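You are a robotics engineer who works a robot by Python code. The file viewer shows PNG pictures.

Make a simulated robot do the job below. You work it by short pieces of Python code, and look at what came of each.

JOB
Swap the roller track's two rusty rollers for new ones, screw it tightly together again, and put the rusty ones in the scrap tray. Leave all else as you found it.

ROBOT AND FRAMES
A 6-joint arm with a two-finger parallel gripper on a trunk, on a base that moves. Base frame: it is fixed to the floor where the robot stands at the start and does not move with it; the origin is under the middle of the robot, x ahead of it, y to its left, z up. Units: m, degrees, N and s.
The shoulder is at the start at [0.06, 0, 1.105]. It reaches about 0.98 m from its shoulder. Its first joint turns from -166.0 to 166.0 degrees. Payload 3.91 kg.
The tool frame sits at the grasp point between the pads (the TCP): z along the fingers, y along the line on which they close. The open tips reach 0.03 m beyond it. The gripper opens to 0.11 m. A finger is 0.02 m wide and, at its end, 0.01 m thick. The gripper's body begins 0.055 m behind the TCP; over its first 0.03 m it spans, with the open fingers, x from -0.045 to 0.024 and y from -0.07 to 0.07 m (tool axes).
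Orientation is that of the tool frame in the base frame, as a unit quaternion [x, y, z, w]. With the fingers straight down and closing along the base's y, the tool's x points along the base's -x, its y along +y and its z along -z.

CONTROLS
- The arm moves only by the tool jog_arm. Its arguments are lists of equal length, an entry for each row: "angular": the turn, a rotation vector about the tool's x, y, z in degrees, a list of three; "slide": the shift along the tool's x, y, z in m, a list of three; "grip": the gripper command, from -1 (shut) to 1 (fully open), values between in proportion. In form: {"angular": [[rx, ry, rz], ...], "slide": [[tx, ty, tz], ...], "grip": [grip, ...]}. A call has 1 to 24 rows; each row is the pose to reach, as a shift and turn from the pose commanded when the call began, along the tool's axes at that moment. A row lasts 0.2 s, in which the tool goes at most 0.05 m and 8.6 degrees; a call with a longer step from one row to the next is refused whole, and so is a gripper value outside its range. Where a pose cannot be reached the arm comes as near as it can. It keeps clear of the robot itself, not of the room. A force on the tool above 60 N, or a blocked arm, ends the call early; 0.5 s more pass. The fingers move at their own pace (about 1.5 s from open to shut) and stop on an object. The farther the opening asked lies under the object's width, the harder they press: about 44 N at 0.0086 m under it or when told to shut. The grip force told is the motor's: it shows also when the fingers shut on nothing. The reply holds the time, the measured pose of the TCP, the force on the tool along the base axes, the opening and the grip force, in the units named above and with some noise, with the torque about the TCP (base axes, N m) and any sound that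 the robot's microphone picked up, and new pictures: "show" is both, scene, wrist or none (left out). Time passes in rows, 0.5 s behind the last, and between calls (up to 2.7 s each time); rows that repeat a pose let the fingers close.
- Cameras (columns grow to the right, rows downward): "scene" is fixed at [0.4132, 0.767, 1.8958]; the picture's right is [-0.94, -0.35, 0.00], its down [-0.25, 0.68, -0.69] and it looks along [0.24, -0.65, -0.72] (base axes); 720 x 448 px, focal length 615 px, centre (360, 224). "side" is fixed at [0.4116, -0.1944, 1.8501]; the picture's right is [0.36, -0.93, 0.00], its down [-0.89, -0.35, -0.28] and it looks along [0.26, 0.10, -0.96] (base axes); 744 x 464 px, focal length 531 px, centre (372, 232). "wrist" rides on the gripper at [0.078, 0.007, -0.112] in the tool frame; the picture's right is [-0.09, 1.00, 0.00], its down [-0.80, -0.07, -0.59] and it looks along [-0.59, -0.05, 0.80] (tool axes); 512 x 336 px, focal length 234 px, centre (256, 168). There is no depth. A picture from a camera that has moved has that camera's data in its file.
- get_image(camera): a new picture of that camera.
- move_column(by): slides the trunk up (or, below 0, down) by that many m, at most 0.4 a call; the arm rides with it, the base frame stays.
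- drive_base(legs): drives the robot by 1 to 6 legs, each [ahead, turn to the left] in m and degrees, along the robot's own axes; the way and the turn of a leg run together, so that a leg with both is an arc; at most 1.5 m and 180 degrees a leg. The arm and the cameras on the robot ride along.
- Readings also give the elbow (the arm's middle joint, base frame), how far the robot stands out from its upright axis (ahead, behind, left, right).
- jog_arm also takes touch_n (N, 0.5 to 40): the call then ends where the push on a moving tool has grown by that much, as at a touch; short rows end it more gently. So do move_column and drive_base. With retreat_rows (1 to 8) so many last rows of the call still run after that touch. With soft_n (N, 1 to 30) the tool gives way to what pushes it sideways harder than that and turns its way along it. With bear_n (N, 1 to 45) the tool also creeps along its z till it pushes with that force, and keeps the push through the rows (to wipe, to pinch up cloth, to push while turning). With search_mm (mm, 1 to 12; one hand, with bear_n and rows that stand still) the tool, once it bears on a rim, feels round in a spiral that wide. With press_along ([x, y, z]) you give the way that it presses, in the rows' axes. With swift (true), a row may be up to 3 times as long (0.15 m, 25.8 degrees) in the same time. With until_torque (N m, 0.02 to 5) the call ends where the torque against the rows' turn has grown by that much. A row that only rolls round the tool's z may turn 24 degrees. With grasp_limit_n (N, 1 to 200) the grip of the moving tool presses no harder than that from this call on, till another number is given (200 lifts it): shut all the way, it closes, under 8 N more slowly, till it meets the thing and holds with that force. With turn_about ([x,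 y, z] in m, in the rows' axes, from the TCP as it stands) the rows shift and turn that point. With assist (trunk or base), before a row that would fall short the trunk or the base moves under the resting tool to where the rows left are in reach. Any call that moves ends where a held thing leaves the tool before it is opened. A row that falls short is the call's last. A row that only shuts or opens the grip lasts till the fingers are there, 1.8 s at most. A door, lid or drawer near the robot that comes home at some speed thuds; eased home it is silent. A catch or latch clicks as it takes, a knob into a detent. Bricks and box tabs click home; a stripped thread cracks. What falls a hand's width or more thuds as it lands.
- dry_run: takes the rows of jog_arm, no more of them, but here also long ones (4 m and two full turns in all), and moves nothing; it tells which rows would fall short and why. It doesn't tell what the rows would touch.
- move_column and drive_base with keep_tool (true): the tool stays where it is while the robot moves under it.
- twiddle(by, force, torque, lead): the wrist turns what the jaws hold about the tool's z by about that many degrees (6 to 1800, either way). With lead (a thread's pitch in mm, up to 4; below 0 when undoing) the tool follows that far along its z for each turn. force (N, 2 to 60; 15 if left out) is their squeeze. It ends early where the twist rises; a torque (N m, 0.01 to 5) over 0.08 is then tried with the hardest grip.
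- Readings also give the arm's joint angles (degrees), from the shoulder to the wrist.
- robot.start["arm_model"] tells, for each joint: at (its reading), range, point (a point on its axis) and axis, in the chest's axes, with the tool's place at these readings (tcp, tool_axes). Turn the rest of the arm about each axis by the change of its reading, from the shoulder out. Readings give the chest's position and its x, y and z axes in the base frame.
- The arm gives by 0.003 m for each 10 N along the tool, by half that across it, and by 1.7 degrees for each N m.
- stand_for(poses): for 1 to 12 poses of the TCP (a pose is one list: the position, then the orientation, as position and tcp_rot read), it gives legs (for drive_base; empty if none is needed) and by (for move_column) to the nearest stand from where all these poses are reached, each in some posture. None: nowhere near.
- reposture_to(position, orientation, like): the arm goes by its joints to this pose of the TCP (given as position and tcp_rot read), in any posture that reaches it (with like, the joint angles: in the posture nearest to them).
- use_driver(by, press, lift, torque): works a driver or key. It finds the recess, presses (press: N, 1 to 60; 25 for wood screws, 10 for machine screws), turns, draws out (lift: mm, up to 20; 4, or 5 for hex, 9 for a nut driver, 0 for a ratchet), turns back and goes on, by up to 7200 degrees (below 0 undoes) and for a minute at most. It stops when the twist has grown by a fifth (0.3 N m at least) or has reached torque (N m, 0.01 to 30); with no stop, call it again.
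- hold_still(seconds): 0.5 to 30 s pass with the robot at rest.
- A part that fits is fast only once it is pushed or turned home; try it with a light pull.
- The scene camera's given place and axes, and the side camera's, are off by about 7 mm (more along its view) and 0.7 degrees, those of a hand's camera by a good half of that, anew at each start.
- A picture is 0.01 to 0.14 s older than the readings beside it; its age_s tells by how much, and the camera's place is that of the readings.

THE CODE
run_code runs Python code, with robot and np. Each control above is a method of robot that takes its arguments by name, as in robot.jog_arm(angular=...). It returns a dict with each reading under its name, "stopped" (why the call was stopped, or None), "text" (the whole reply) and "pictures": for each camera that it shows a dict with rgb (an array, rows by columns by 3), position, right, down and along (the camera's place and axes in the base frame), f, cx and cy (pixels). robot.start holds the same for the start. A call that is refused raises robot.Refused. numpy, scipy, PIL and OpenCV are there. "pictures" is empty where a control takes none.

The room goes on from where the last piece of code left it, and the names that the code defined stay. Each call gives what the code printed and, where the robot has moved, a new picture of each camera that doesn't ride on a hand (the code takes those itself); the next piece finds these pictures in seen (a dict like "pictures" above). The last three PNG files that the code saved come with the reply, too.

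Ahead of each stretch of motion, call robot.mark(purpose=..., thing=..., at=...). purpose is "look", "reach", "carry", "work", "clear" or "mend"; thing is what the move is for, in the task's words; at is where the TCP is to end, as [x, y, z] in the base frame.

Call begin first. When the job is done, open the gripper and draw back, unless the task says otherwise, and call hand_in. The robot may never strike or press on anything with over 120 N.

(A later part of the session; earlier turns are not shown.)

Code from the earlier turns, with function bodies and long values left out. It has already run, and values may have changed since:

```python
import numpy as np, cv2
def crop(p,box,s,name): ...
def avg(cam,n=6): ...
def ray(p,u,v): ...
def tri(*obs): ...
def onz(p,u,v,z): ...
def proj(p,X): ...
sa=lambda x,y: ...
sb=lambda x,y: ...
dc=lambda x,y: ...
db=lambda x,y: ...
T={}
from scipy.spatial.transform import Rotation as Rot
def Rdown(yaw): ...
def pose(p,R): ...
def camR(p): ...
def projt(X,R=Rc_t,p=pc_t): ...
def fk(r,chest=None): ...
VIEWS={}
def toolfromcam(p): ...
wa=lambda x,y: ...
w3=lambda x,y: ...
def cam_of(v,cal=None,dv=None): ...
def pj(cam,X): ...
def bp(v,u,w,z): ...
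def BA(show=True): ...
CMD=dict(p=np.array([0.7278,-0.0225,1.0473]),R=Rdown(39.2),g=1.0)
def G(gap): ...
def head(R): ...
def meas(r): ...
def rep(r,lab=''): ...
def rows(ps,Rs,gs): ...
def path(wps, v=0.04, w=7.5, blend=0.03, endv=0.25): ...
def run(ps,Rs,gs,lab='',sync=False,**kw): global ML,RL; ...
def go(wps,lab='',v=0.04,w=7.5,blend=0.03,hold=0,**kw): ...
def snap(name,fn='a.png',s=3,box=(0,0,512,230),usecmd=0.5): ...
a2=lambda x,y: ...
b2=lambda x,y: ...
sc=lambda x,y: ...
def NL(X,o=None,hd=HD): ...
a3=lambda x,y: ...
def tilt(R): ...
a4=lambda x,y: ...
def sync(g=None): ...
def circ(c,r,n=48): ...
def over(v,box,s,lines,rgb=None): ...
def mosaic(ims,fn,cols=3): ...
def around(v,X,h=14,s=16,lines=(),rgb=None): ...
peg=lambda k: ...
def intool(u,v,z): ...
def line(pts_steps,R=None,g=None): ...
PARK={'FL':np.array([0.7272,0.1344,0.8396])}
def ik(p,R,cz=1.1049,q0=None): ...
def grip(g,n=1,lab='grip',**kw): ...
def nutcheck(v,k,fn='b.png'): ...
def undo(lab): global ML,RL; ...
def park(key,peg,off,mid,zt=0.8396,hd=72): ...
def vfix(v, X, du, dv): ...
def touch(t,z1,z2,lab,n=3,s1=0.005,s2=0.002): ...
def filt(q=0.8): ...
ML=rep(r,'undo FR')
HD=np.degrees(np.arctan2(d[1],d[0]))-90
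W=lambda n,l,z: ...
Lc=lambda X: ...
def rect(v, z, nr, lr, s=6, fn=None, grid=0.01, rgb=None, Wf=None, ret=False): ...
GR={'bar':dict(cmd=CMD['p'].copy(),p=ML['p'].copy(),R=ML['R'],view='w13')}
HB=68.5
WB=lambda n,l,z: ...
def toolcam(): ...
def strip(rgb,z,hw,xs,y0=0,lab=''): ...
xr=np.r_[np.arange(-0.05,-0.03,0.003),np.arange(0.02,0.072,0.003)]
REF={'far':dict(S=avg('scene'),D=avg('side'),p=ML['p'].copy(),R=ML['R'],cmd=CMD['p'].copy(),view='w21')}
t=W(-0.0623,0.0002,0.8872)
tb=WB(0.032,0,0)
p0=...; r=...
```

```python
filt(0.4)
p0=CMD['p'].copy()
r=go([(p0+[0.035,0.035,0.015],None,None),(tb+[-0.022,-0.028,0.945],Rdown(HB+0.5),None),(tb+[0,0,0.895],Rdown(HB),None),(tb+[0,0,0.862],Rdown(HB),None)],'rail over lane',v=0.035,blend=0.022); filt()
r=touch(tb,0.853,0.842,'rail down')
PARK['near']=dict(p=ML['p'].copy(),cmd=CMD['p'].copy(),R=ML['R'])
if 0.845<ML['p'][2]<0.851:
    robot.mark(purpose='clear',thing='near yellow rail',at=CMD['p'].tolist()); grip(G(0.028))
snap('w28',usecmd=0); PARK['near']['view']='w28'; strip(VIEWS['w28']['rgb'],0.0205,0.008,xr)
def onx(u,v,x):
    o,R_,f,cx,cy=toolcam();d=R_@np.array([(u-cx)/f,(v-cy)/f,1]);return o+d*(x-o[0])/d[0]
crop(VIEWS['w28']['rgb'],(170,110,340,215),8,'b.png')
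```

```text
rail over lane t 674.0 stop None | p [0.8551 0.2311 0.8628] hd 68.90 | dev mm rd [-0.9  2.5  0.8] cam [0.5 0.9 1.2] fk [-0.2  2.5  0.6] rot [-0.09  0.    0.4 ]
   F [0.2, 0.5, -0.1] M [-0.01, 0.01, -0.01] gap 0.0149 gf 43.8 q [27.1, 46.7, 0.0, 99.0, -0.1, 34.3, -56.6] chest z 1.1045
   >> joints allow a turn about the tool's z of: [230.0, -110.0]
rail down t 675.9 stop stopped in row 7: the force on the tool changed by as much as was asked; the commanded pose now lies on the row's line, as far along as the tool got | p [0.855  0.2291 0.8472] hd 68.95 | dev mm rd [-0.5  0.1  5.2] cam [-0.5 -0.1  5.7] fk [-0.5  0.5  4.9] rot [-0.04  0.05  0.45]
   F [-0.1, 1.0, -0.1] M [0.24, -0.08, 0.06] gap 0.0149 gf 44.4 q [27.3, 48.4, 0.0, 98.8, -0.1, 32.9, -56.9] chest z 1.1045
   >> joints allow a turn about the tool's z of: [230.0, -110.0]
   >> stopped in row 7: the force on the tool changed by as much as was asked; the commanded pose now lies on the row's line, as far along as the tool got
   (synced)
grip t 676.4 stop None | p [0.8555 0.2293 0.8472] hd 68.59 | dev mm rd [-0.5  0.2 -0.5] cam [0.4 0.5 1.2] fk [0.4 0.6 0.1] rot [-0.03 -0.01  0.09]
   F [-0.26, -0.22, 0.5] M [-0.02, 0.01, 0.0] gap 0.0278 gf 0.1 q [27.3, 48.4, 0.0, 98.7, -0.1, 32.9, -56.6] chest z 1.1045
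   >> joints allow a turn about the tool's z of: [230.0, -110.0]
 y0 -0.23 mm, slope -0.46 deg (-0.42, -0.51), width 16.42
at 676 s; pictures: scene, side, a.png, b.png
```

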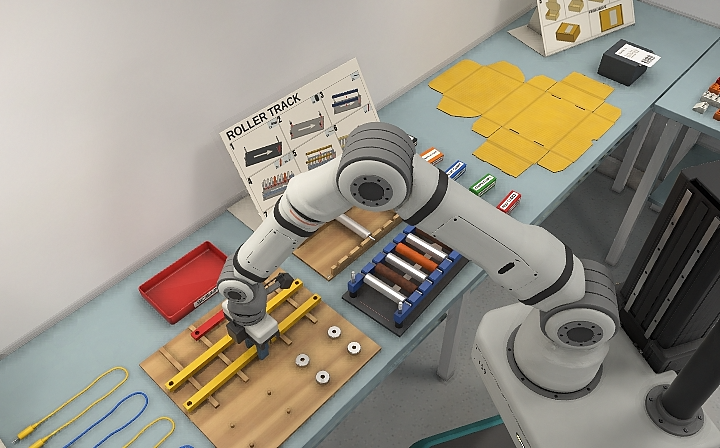

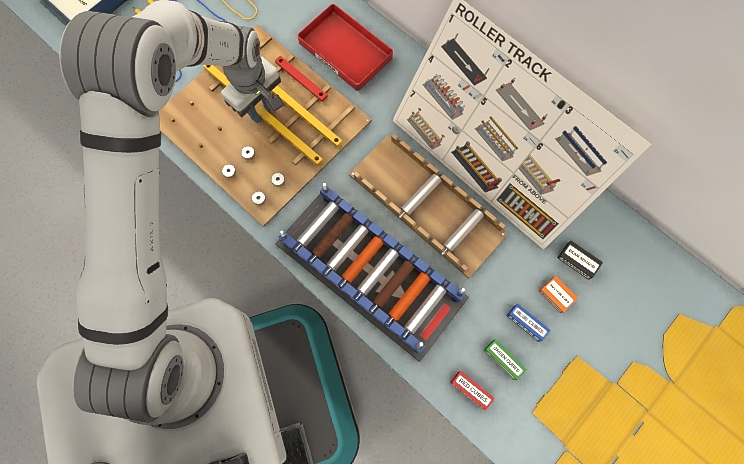

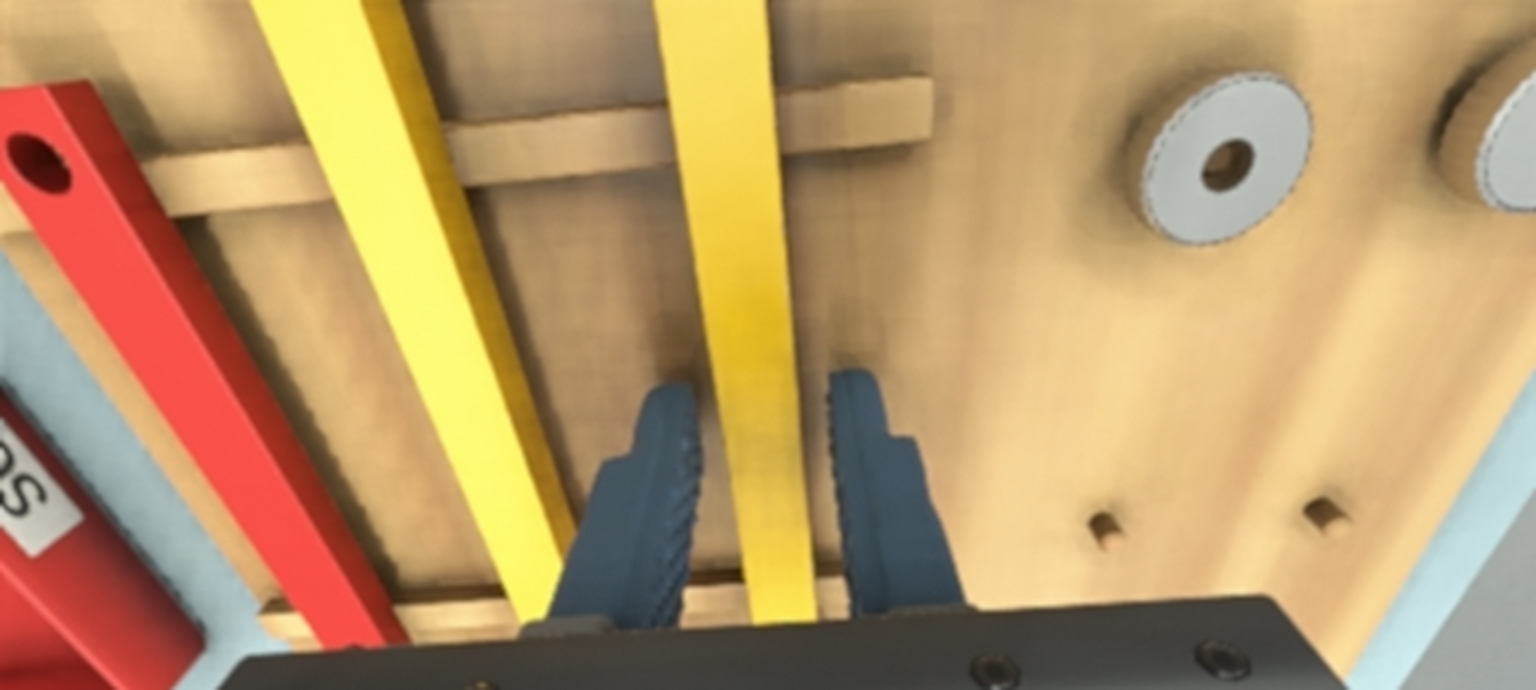

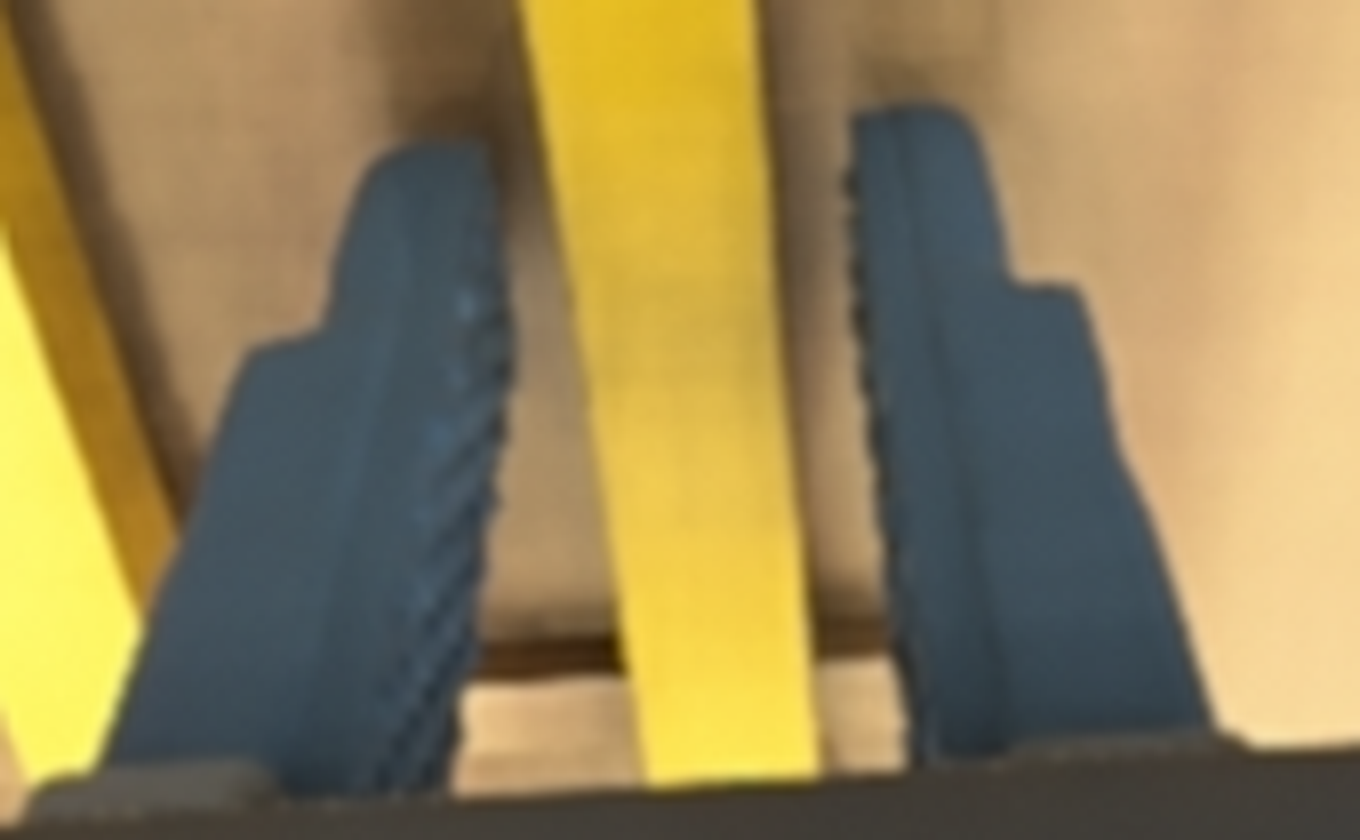

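```python
for q in[(855,118),(975,125),(1012,283),(1082,292),(1120,450)]: print(onx(170+q[0]/8,110+q[1]/8,0.01))
S2=avg('scene');D2=avg('side')
t=W(0,0.0955,0.869)
robot.mark(purpose='reach',thing='left rusty roller',at=t.tolist())
p0=CMD['p'].copy()
r=go([(p0+[0,0,0.04],Rdown(HB),None),([0.78,0.13,0.955],Rdown(40),None),(t+[0.008,0.012,0.085],Rdown(HD+6),None),(t+[0,0,0.045],Rdown(HD-0.15),None)],'over roller 2',v=0.04,blend=0.02); filt()
snap('w29',usecmd=1); print(Lc(CMD['p']))
rect('w29',0.8478,(-0.08,0.08),(0.04,0.15),7,'b.png');
```

```text
[0.01   0.015  0.0281]
[0.01   0.024  0.0252]
[0.01   0.0237 0.0016]
[ 0.01    0.0281 -0.0002]
[ 0.01    0.0274 -0.0178]
over roller 2 t 679.8 stop None | p [ 0.6493 -0.0241  0.9141] hd -17.82 | dev mm rd [ 0.3 -0.9 -0.1] cam [-0.7 -1.8 -0.2] fk [ 0.7 -1.1  0.4] rot [-0.09 -0.22  0.2 ]
   F [-0.1, 0.3, -0.5] M [0.0, 0.02, -0.02] gap 0.0278 gf 0.0 q [61.5, 24.6, 0.0, 135.0, 0.0, 20.2, -4.4] chest z 1.1045
   >> joints allow a turn about the tool's z of: [170.0, -170.0]
[0.0005 0.0947 0.9141]
at 680 s; pictures: scene, side, a.png, b.png
```

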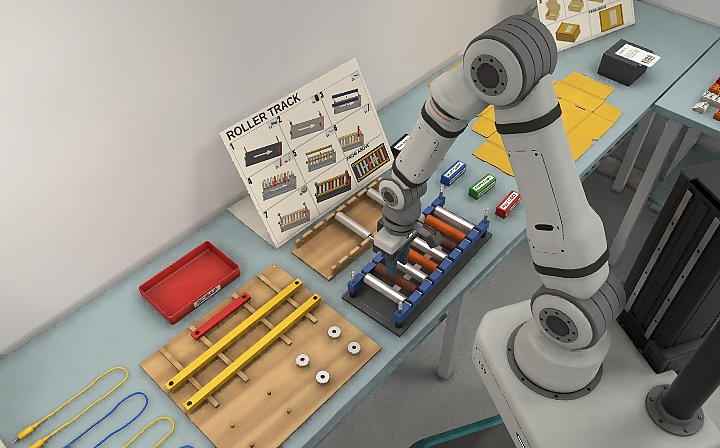

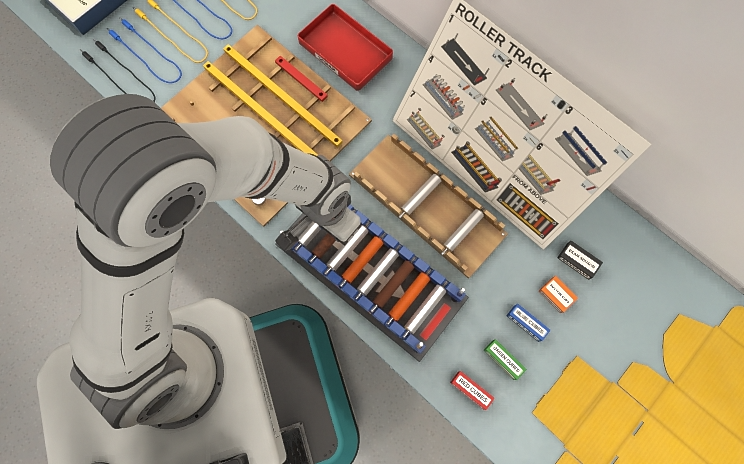

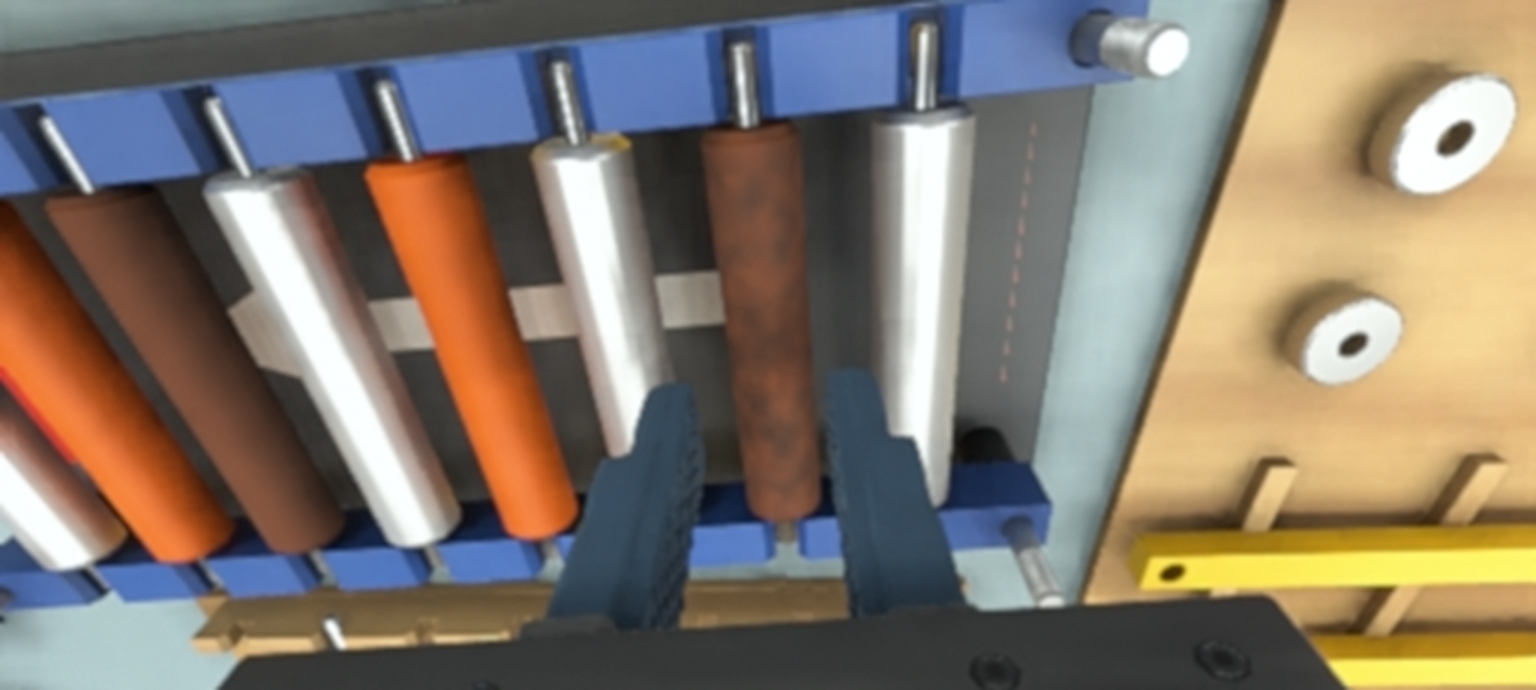

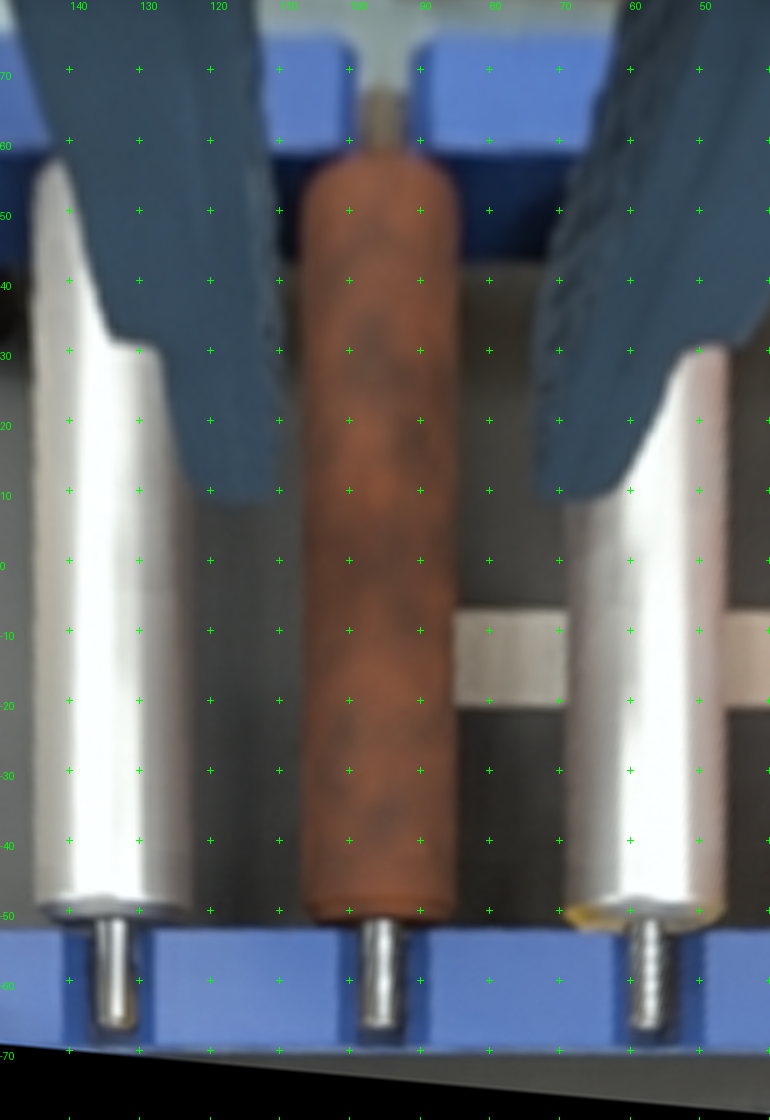

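```python
BA(False)
print(T['ax1'],T['ax2'],T['rscrew'],T['rscrew2'])
d=T['ax1']-T['ax2']; HK=np.degrees(np.arctan2(d[1],d[0]))-90; print(HK,np.linalg.norm(d))
RK=Rot.from_euler('z',HK,degrees=True); Ok=(T['rscrew']+T['rscrew2'])/2*[1,1,0]
WK=lambda n,l,z: Ok+RK.apply([n,l,z]); Lk=lambda X: RK.inv().apply(np.array(X)-Ok)
print(Lk(T['ax1']),Lk(T['ax2']),Lk(T['rscrew']))
ims=[rect(v,0.8225,(-0.085,0.085),(-0.17,0.17),4,Wf=WK,rgb=g) for v,g in(('D',D2['rgb']),('w21',None))]
mosaic(ims,'a.png',1)
ims=[rect(v,0.8225,(-0.085,0.085),(-0.17,0.17),4,Wf=WK) for v in('w1','w9')]
mosaic(ims,'b.png',1)
```

```text
[ 0.7406 -0.1308  0.8231] [ 0.6987 -0.2361  0.8231] [ 0.8008 -0.0046  0.8054] [ 0.7877 -0.339   0.8053]
-21.696122638737606 0.1133408579033495
[-0.065   0.0182  0.8231] [-0.065  -0.0952  0.8231] [-0.0557  0.1578  0.8054]
at 680 s; pictures: a.png, b.png
```

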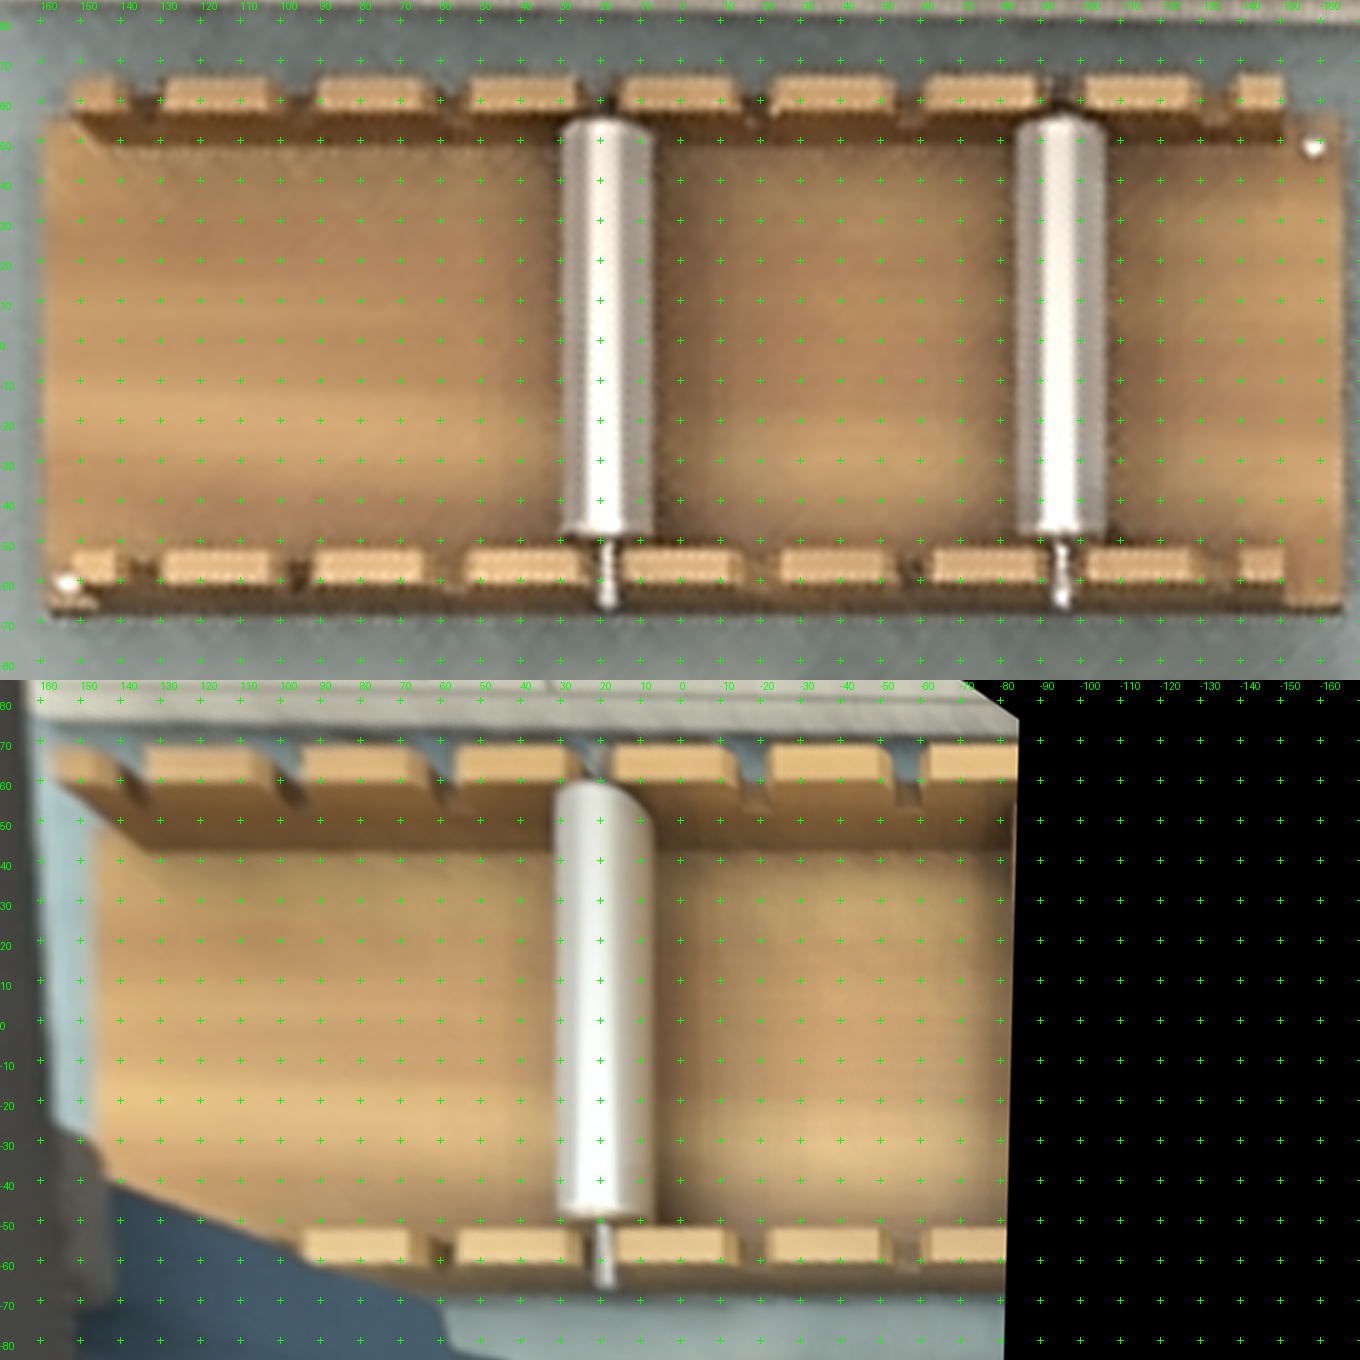

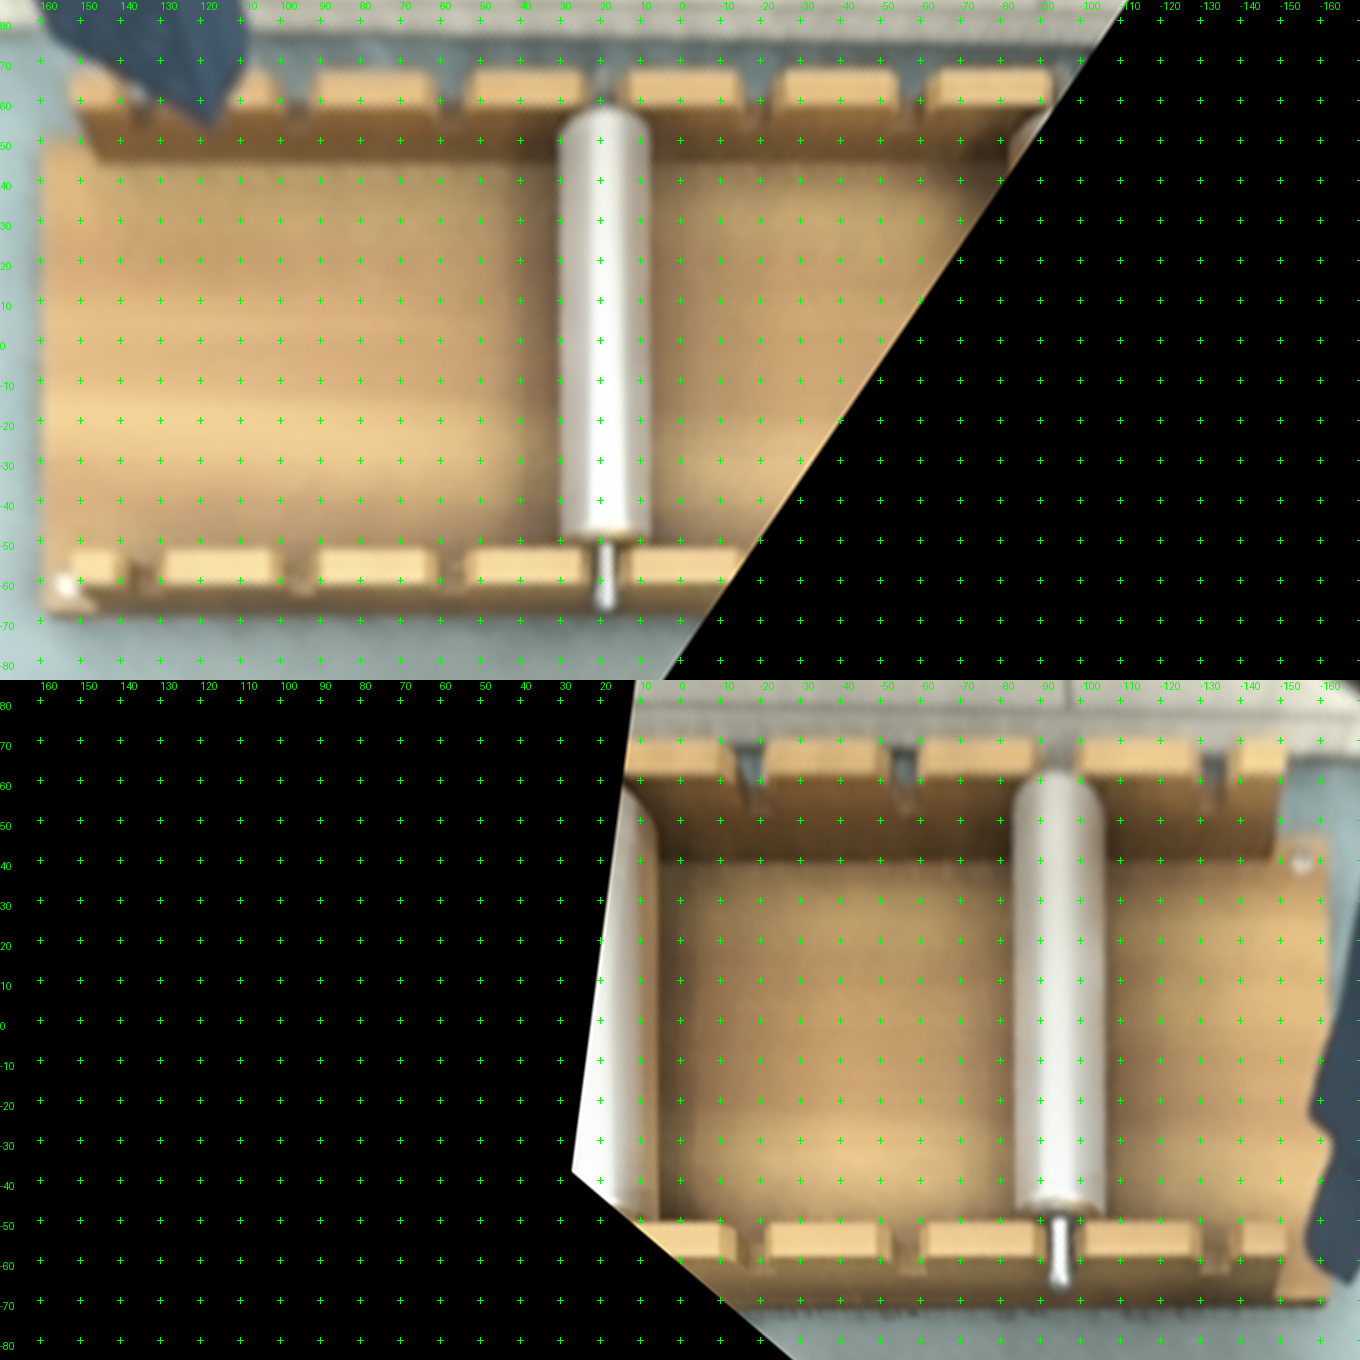

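```python
HK=-21.6; RK=Rot.from_euler('z',HK,degrees=True)
ZR=0.8478+0.023
t=W(0.0003,0.0956,ZR)
r=run(*line([(t+[0,0,0.022],0.005),(t,0.005)]),'at roller 2',touch_n=5); filt(0.4)
if not r['stopped']:
    r=grip(-1,1,'grip roller',grasp_limit_n=35)
    snap('w30',usecmd=0.5); GR['r2']=dict(cmd=CMD['p'].copy(),p=ML['p'].copy(),R=ML['R'],view='w30'); print(Lc(ML['p']))
    tk=WK(0,0.095,0.8231+0.023)
    robot.mark(purpose='carry',thing='left rusty roller',at=tk.tolist())
    p0=CMD['p'].copy()
    r=run(*line([(p0+[0,0,0.022],0.005)]),'lift roller',touch_n=8)
    snap('w31',fn='b.png',usecmd=0.5)
```

```text
at roller 2 t 682.2 stop None | p [ 0.6499 -0.0232  0.8713] hd -17.71 | dev mm rd [ 0.3 -0.6  0.2] cam [ 0.4 -0.6  1.2] fk [0.8 0.6 0.5] rot [-0.15 -0.14  0.3 ]
   F [0.6, -0.6, -0.3] M [0.03, -0.03, 0.0] gap 0.0278 gf 0.1 q [61.2, 31.4, 0.0, 134.9, -0.2, 13.5, -4.0] chest z 1.1045
   >> joints allow a turn about the tool's z of: [170.0, -170.0]
grip roller t 683.1 stop None | p [ 0.649  -0.0234  0.8712] hd -17.73 | dev mm rd [-1.  -1.1  0.3] cam [-0.7  0.4 -0.2] fk [-0.4  0.4 -0. ] rot [-0.13 -0.17  0.28]
   F [0.07, -0.17, 0.19] M [-0.03, -0.02, 0.0] gap 0.0202 gf 34.1 q [61.3, 31.4, 0.0, 135.0, -0.2, 13.4, -4.1] chest z 1.1045
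   >> joints allow a turn about the tool's z of: [170.0, -170.0]
[0.     0.0951 0.8712]
lift roller t 684.6 stop None | p [ 0.6496 -0.0234  0.8929] hd -17.75 | dev mm rd [-0.3 -0.6 -0.4] cam [-0.1 -0.6 -0.4] fk [0.1 0.1 0. ] rot [-0.11 -0.14  0.26]
   F [0.1, 0.3, -0.4] M [0.0, 0.01, -0.03] gap 0.0202 gf 33.9 q [61.3, 27.9, 0.0, 135.1, -0.2, 16.8, -4.1] chest z 1.1045
   >> joints allow a turn about the tool's z of: [170.0, -170.0]
at 685 s; pictures: scene, side, a.png, b.png
```

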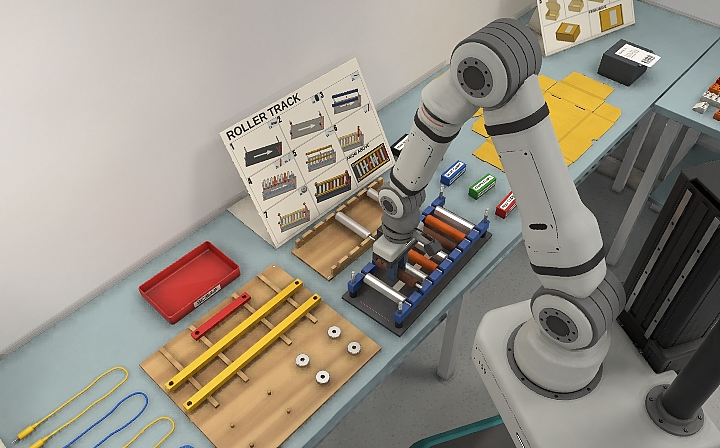

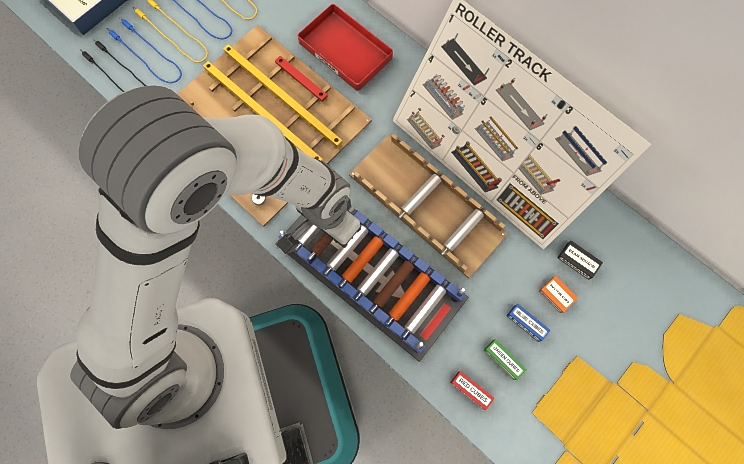

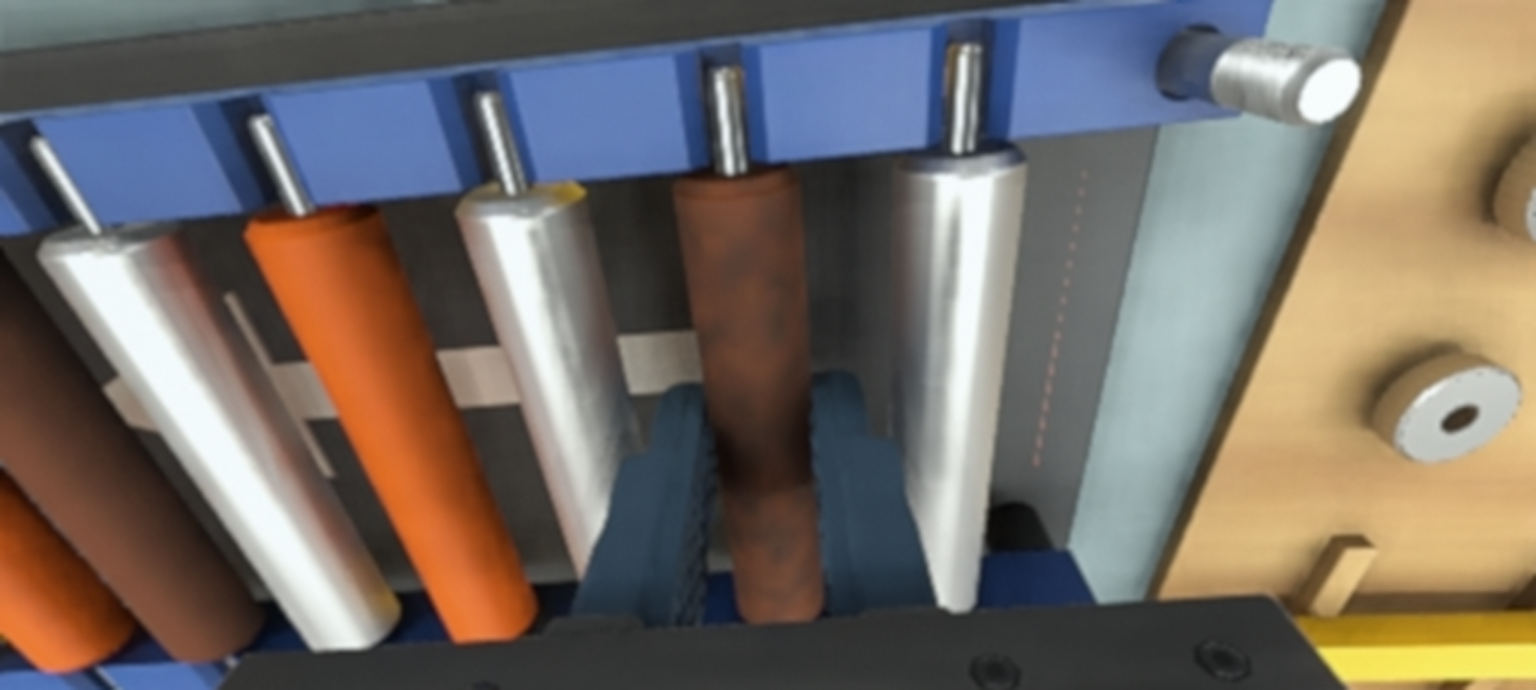

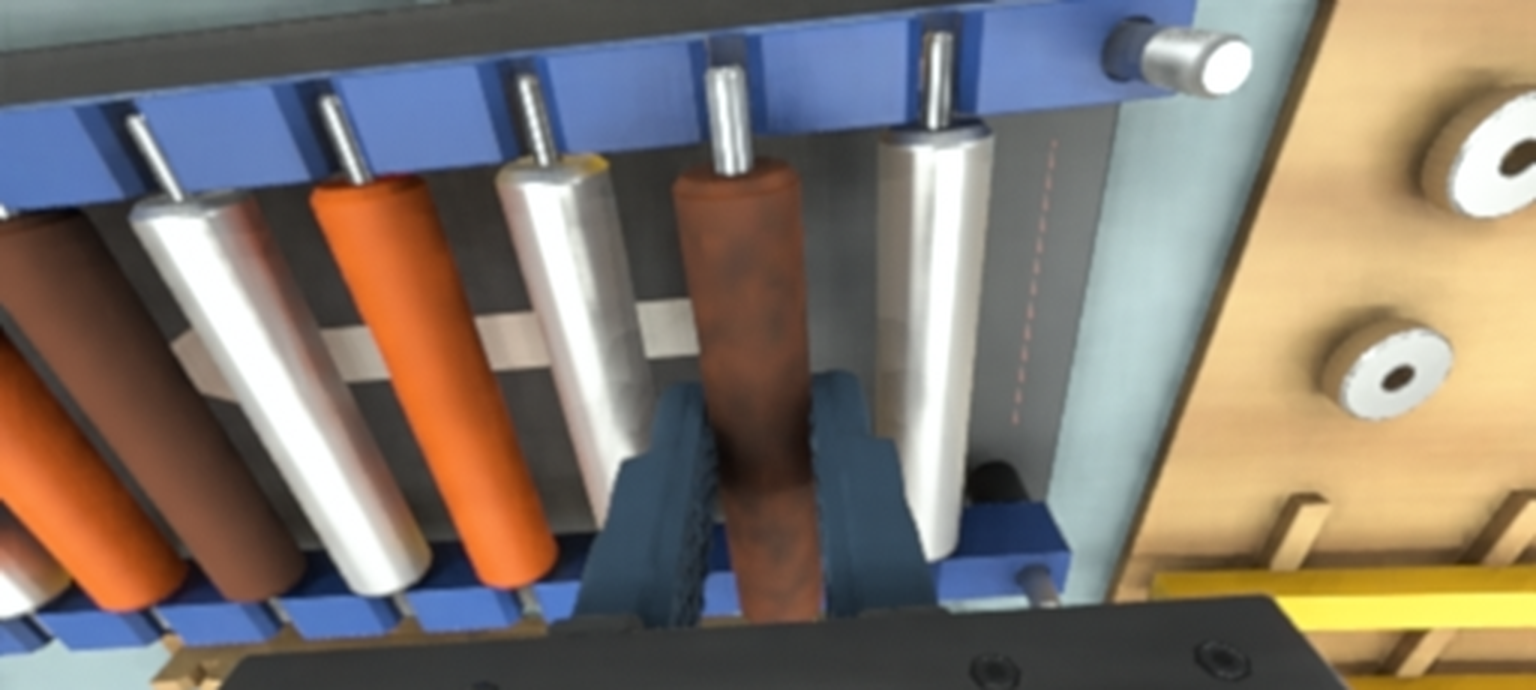

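```python
filt(0.3); p0=CMD['p'].copy()
r=go([(p0+[0.01,-0.003,0.025],None,None),(tk+[-0.03,0.01,0.065],Rdown(HK-0.2),None),(tk+[0,0,0.022],None,None)],'over rack',v=0.035,blend=0.02); filt()
snap('w32',usecmd=1); print(Lk(CMD['p']))
rect('w32',0.829,(-0.08,0.08),(0.0,0.15),7,'b.png',Wf=WK);
```

```text
over rack t 686.8 stop None | p [ 0.8297 -0.0828  0.8669] hd -21.67 | dev mm rd [ 0.5  0.9 -1.3] cam [ 1.3 -0.1 -1.3] fk [ 0.   0.5 -1. ] rot [0.05 0.26 0.13]
   F [0.4, -0.5, 0.0] M [0.01, 0.02, 0.0] gap 0.0202 gf 34.1 q [60.1, 46.1, 0.0, 99.3, 0.0, 34.9, 0.8] chest z 1.1045
   >> joints allow a turn about the tool's z of: [170.0, -170.0]
[0.0002 0.0956 0.8671]
at 687 s; pictures: scene, side, a.png, b.png
```

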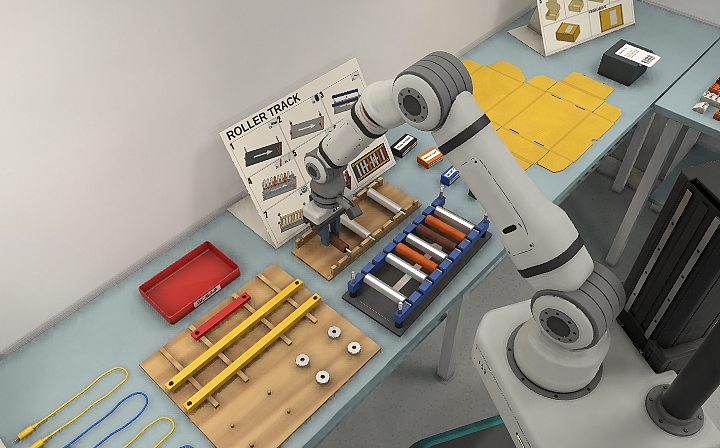

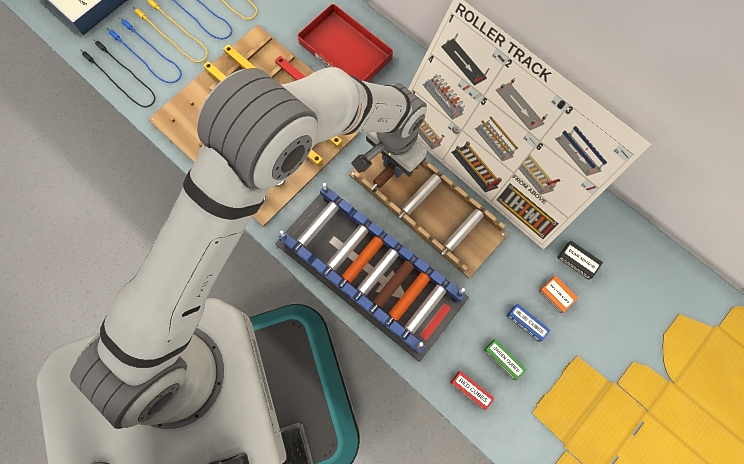

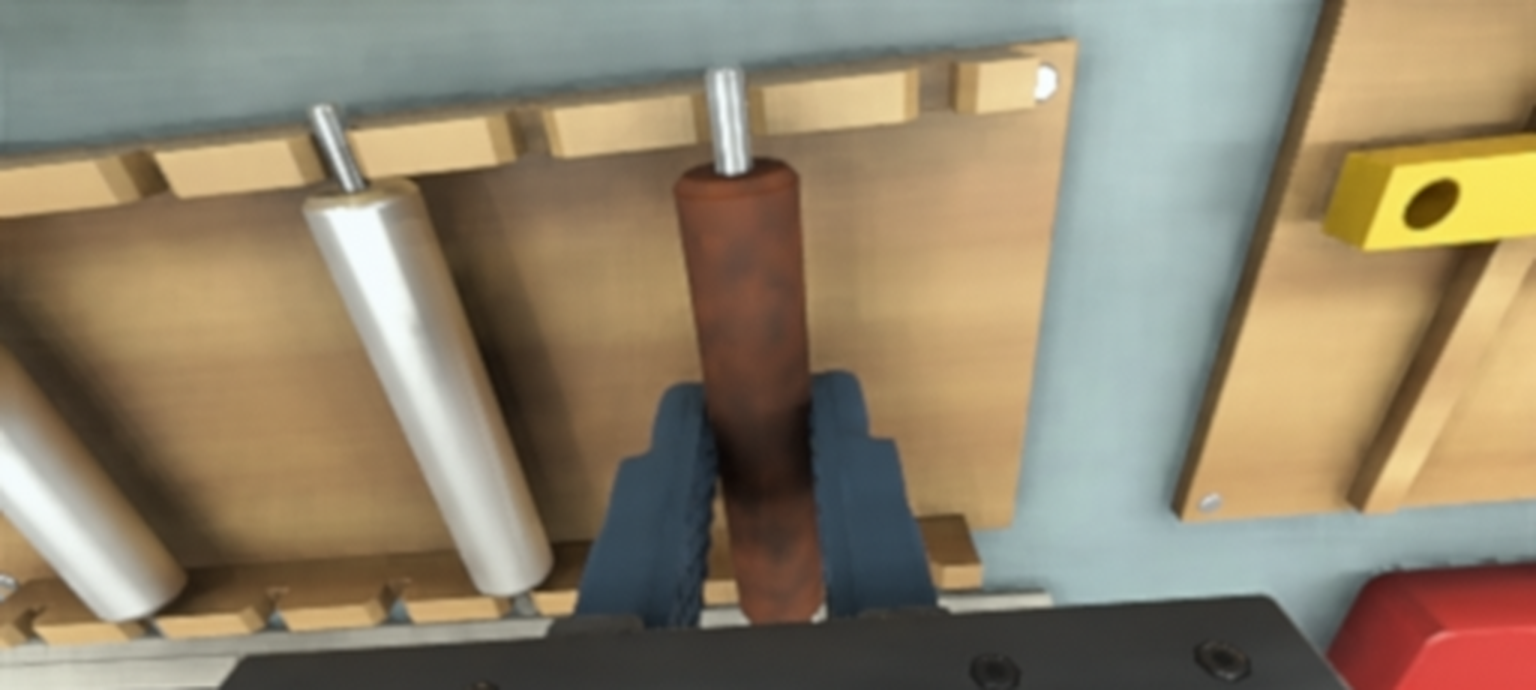

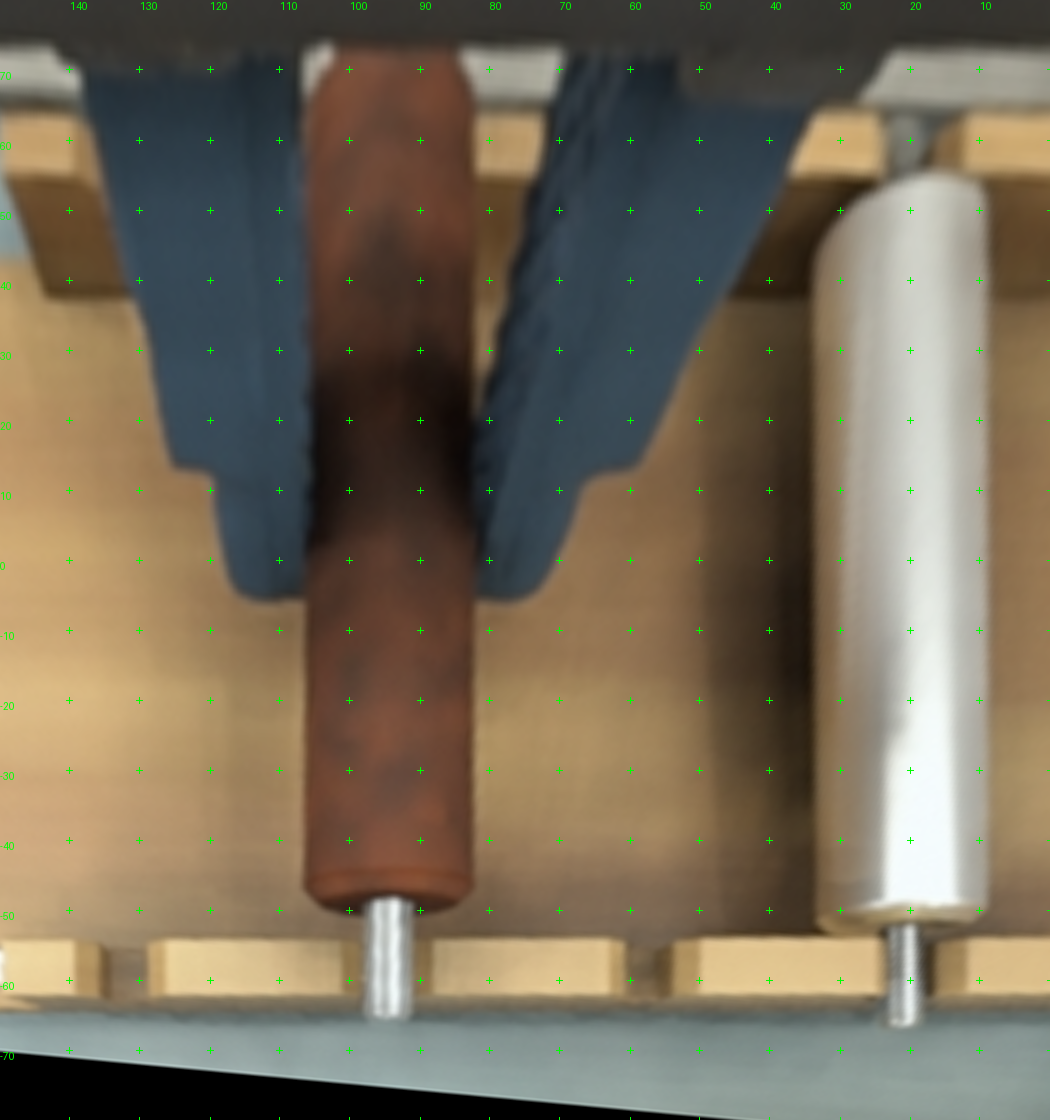

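```python
tk=WK(0.0004,0.0948,0.846)
r=touch(tk,0.853,0.841,'rusty down')
PARK['r2']=dict(p=ML['p'].copy(),cmd=CMD['p'].copy(),R=ML['R'])
if ML['p'][2]<0.8485:
    robot.mark(purpose='clear',thing='left rusty roller',at=CMD['p'].tolist()); grip(G(0.030))
    snap('w33',fn='b.png',usecmd=0)
    zk=ML['p'][2]; t=WK(0.0004,0.019,zk)
    robot.mark(purpose='reach',thing='first new roller',at=t.tolist())
    p0=CMD['p'].copy()
    r=go([(p0+[0,0,0.035],None,None),(t+[0,0,0.036],None,None),(t+[0,0,0.022],None,None)],'over new A',v=0.03,blend=0.012); filt()
    snap('w34',usecmd=1); print(Lk(CMD['p']))
    rect('w34',zk-0.023,(-0.08,0.08),(-0.03,0.07),7,'c.png',Wf=WK);
```

```text
rusty down t 688.3 stop stopped in row 5: the force on the tool changed by as much as was asked; the commanded pose now lies on the row's line, as far along as the tool got | p [ 0.8297 -0.0842  0.8536] hd -21.67 | dev mm rd [-0.2 -0.2 12.6] cam [ 1.7 -1.3 12.2] fk [-0.2 -0.2 12.8] rot [0.08 0.22 0.13]
   F [0.7, -0.2, -1.4] M [0.03, 0.03, -0.03] gap 0.0202 gf 33.7 q [60.2, 47.6, 0.0, 99.0, 0.0, 33.7, 0.7] chest z 1.1045
   >> joints allow a turn about the tool's z of: [170.0, -170.0]
   >> stopped in row 5: the force on the tool changed by as much as was asked; the commanded pose now lies on the row's line, as far along as the tool got
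   (synced)
at 688 s; pictures: scene, side
```

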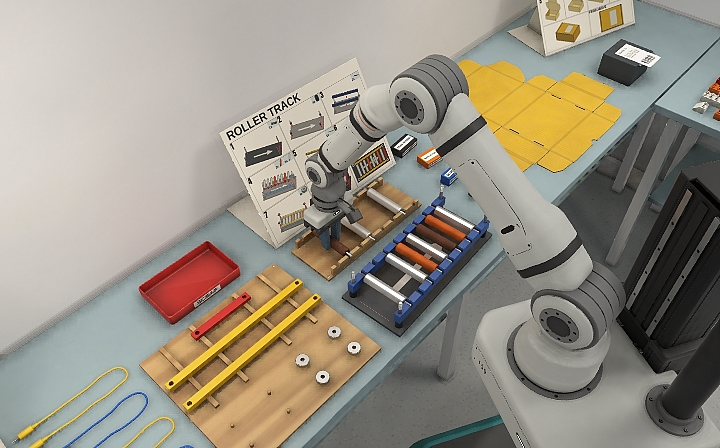

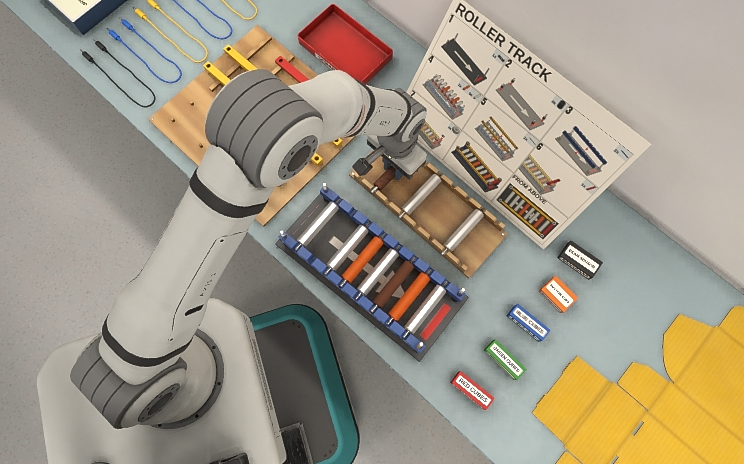

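```python
snap('w33',usecmd=0); print(Lk(ML['p']))
rect('w33',0.829,(-0.08,0.08),(0.0,0.15),7,'b.png',Wf=WK);
```

```text
[0.0007 0.0945 0.8536]
at 688 s; pictures: a.png, b.png
```

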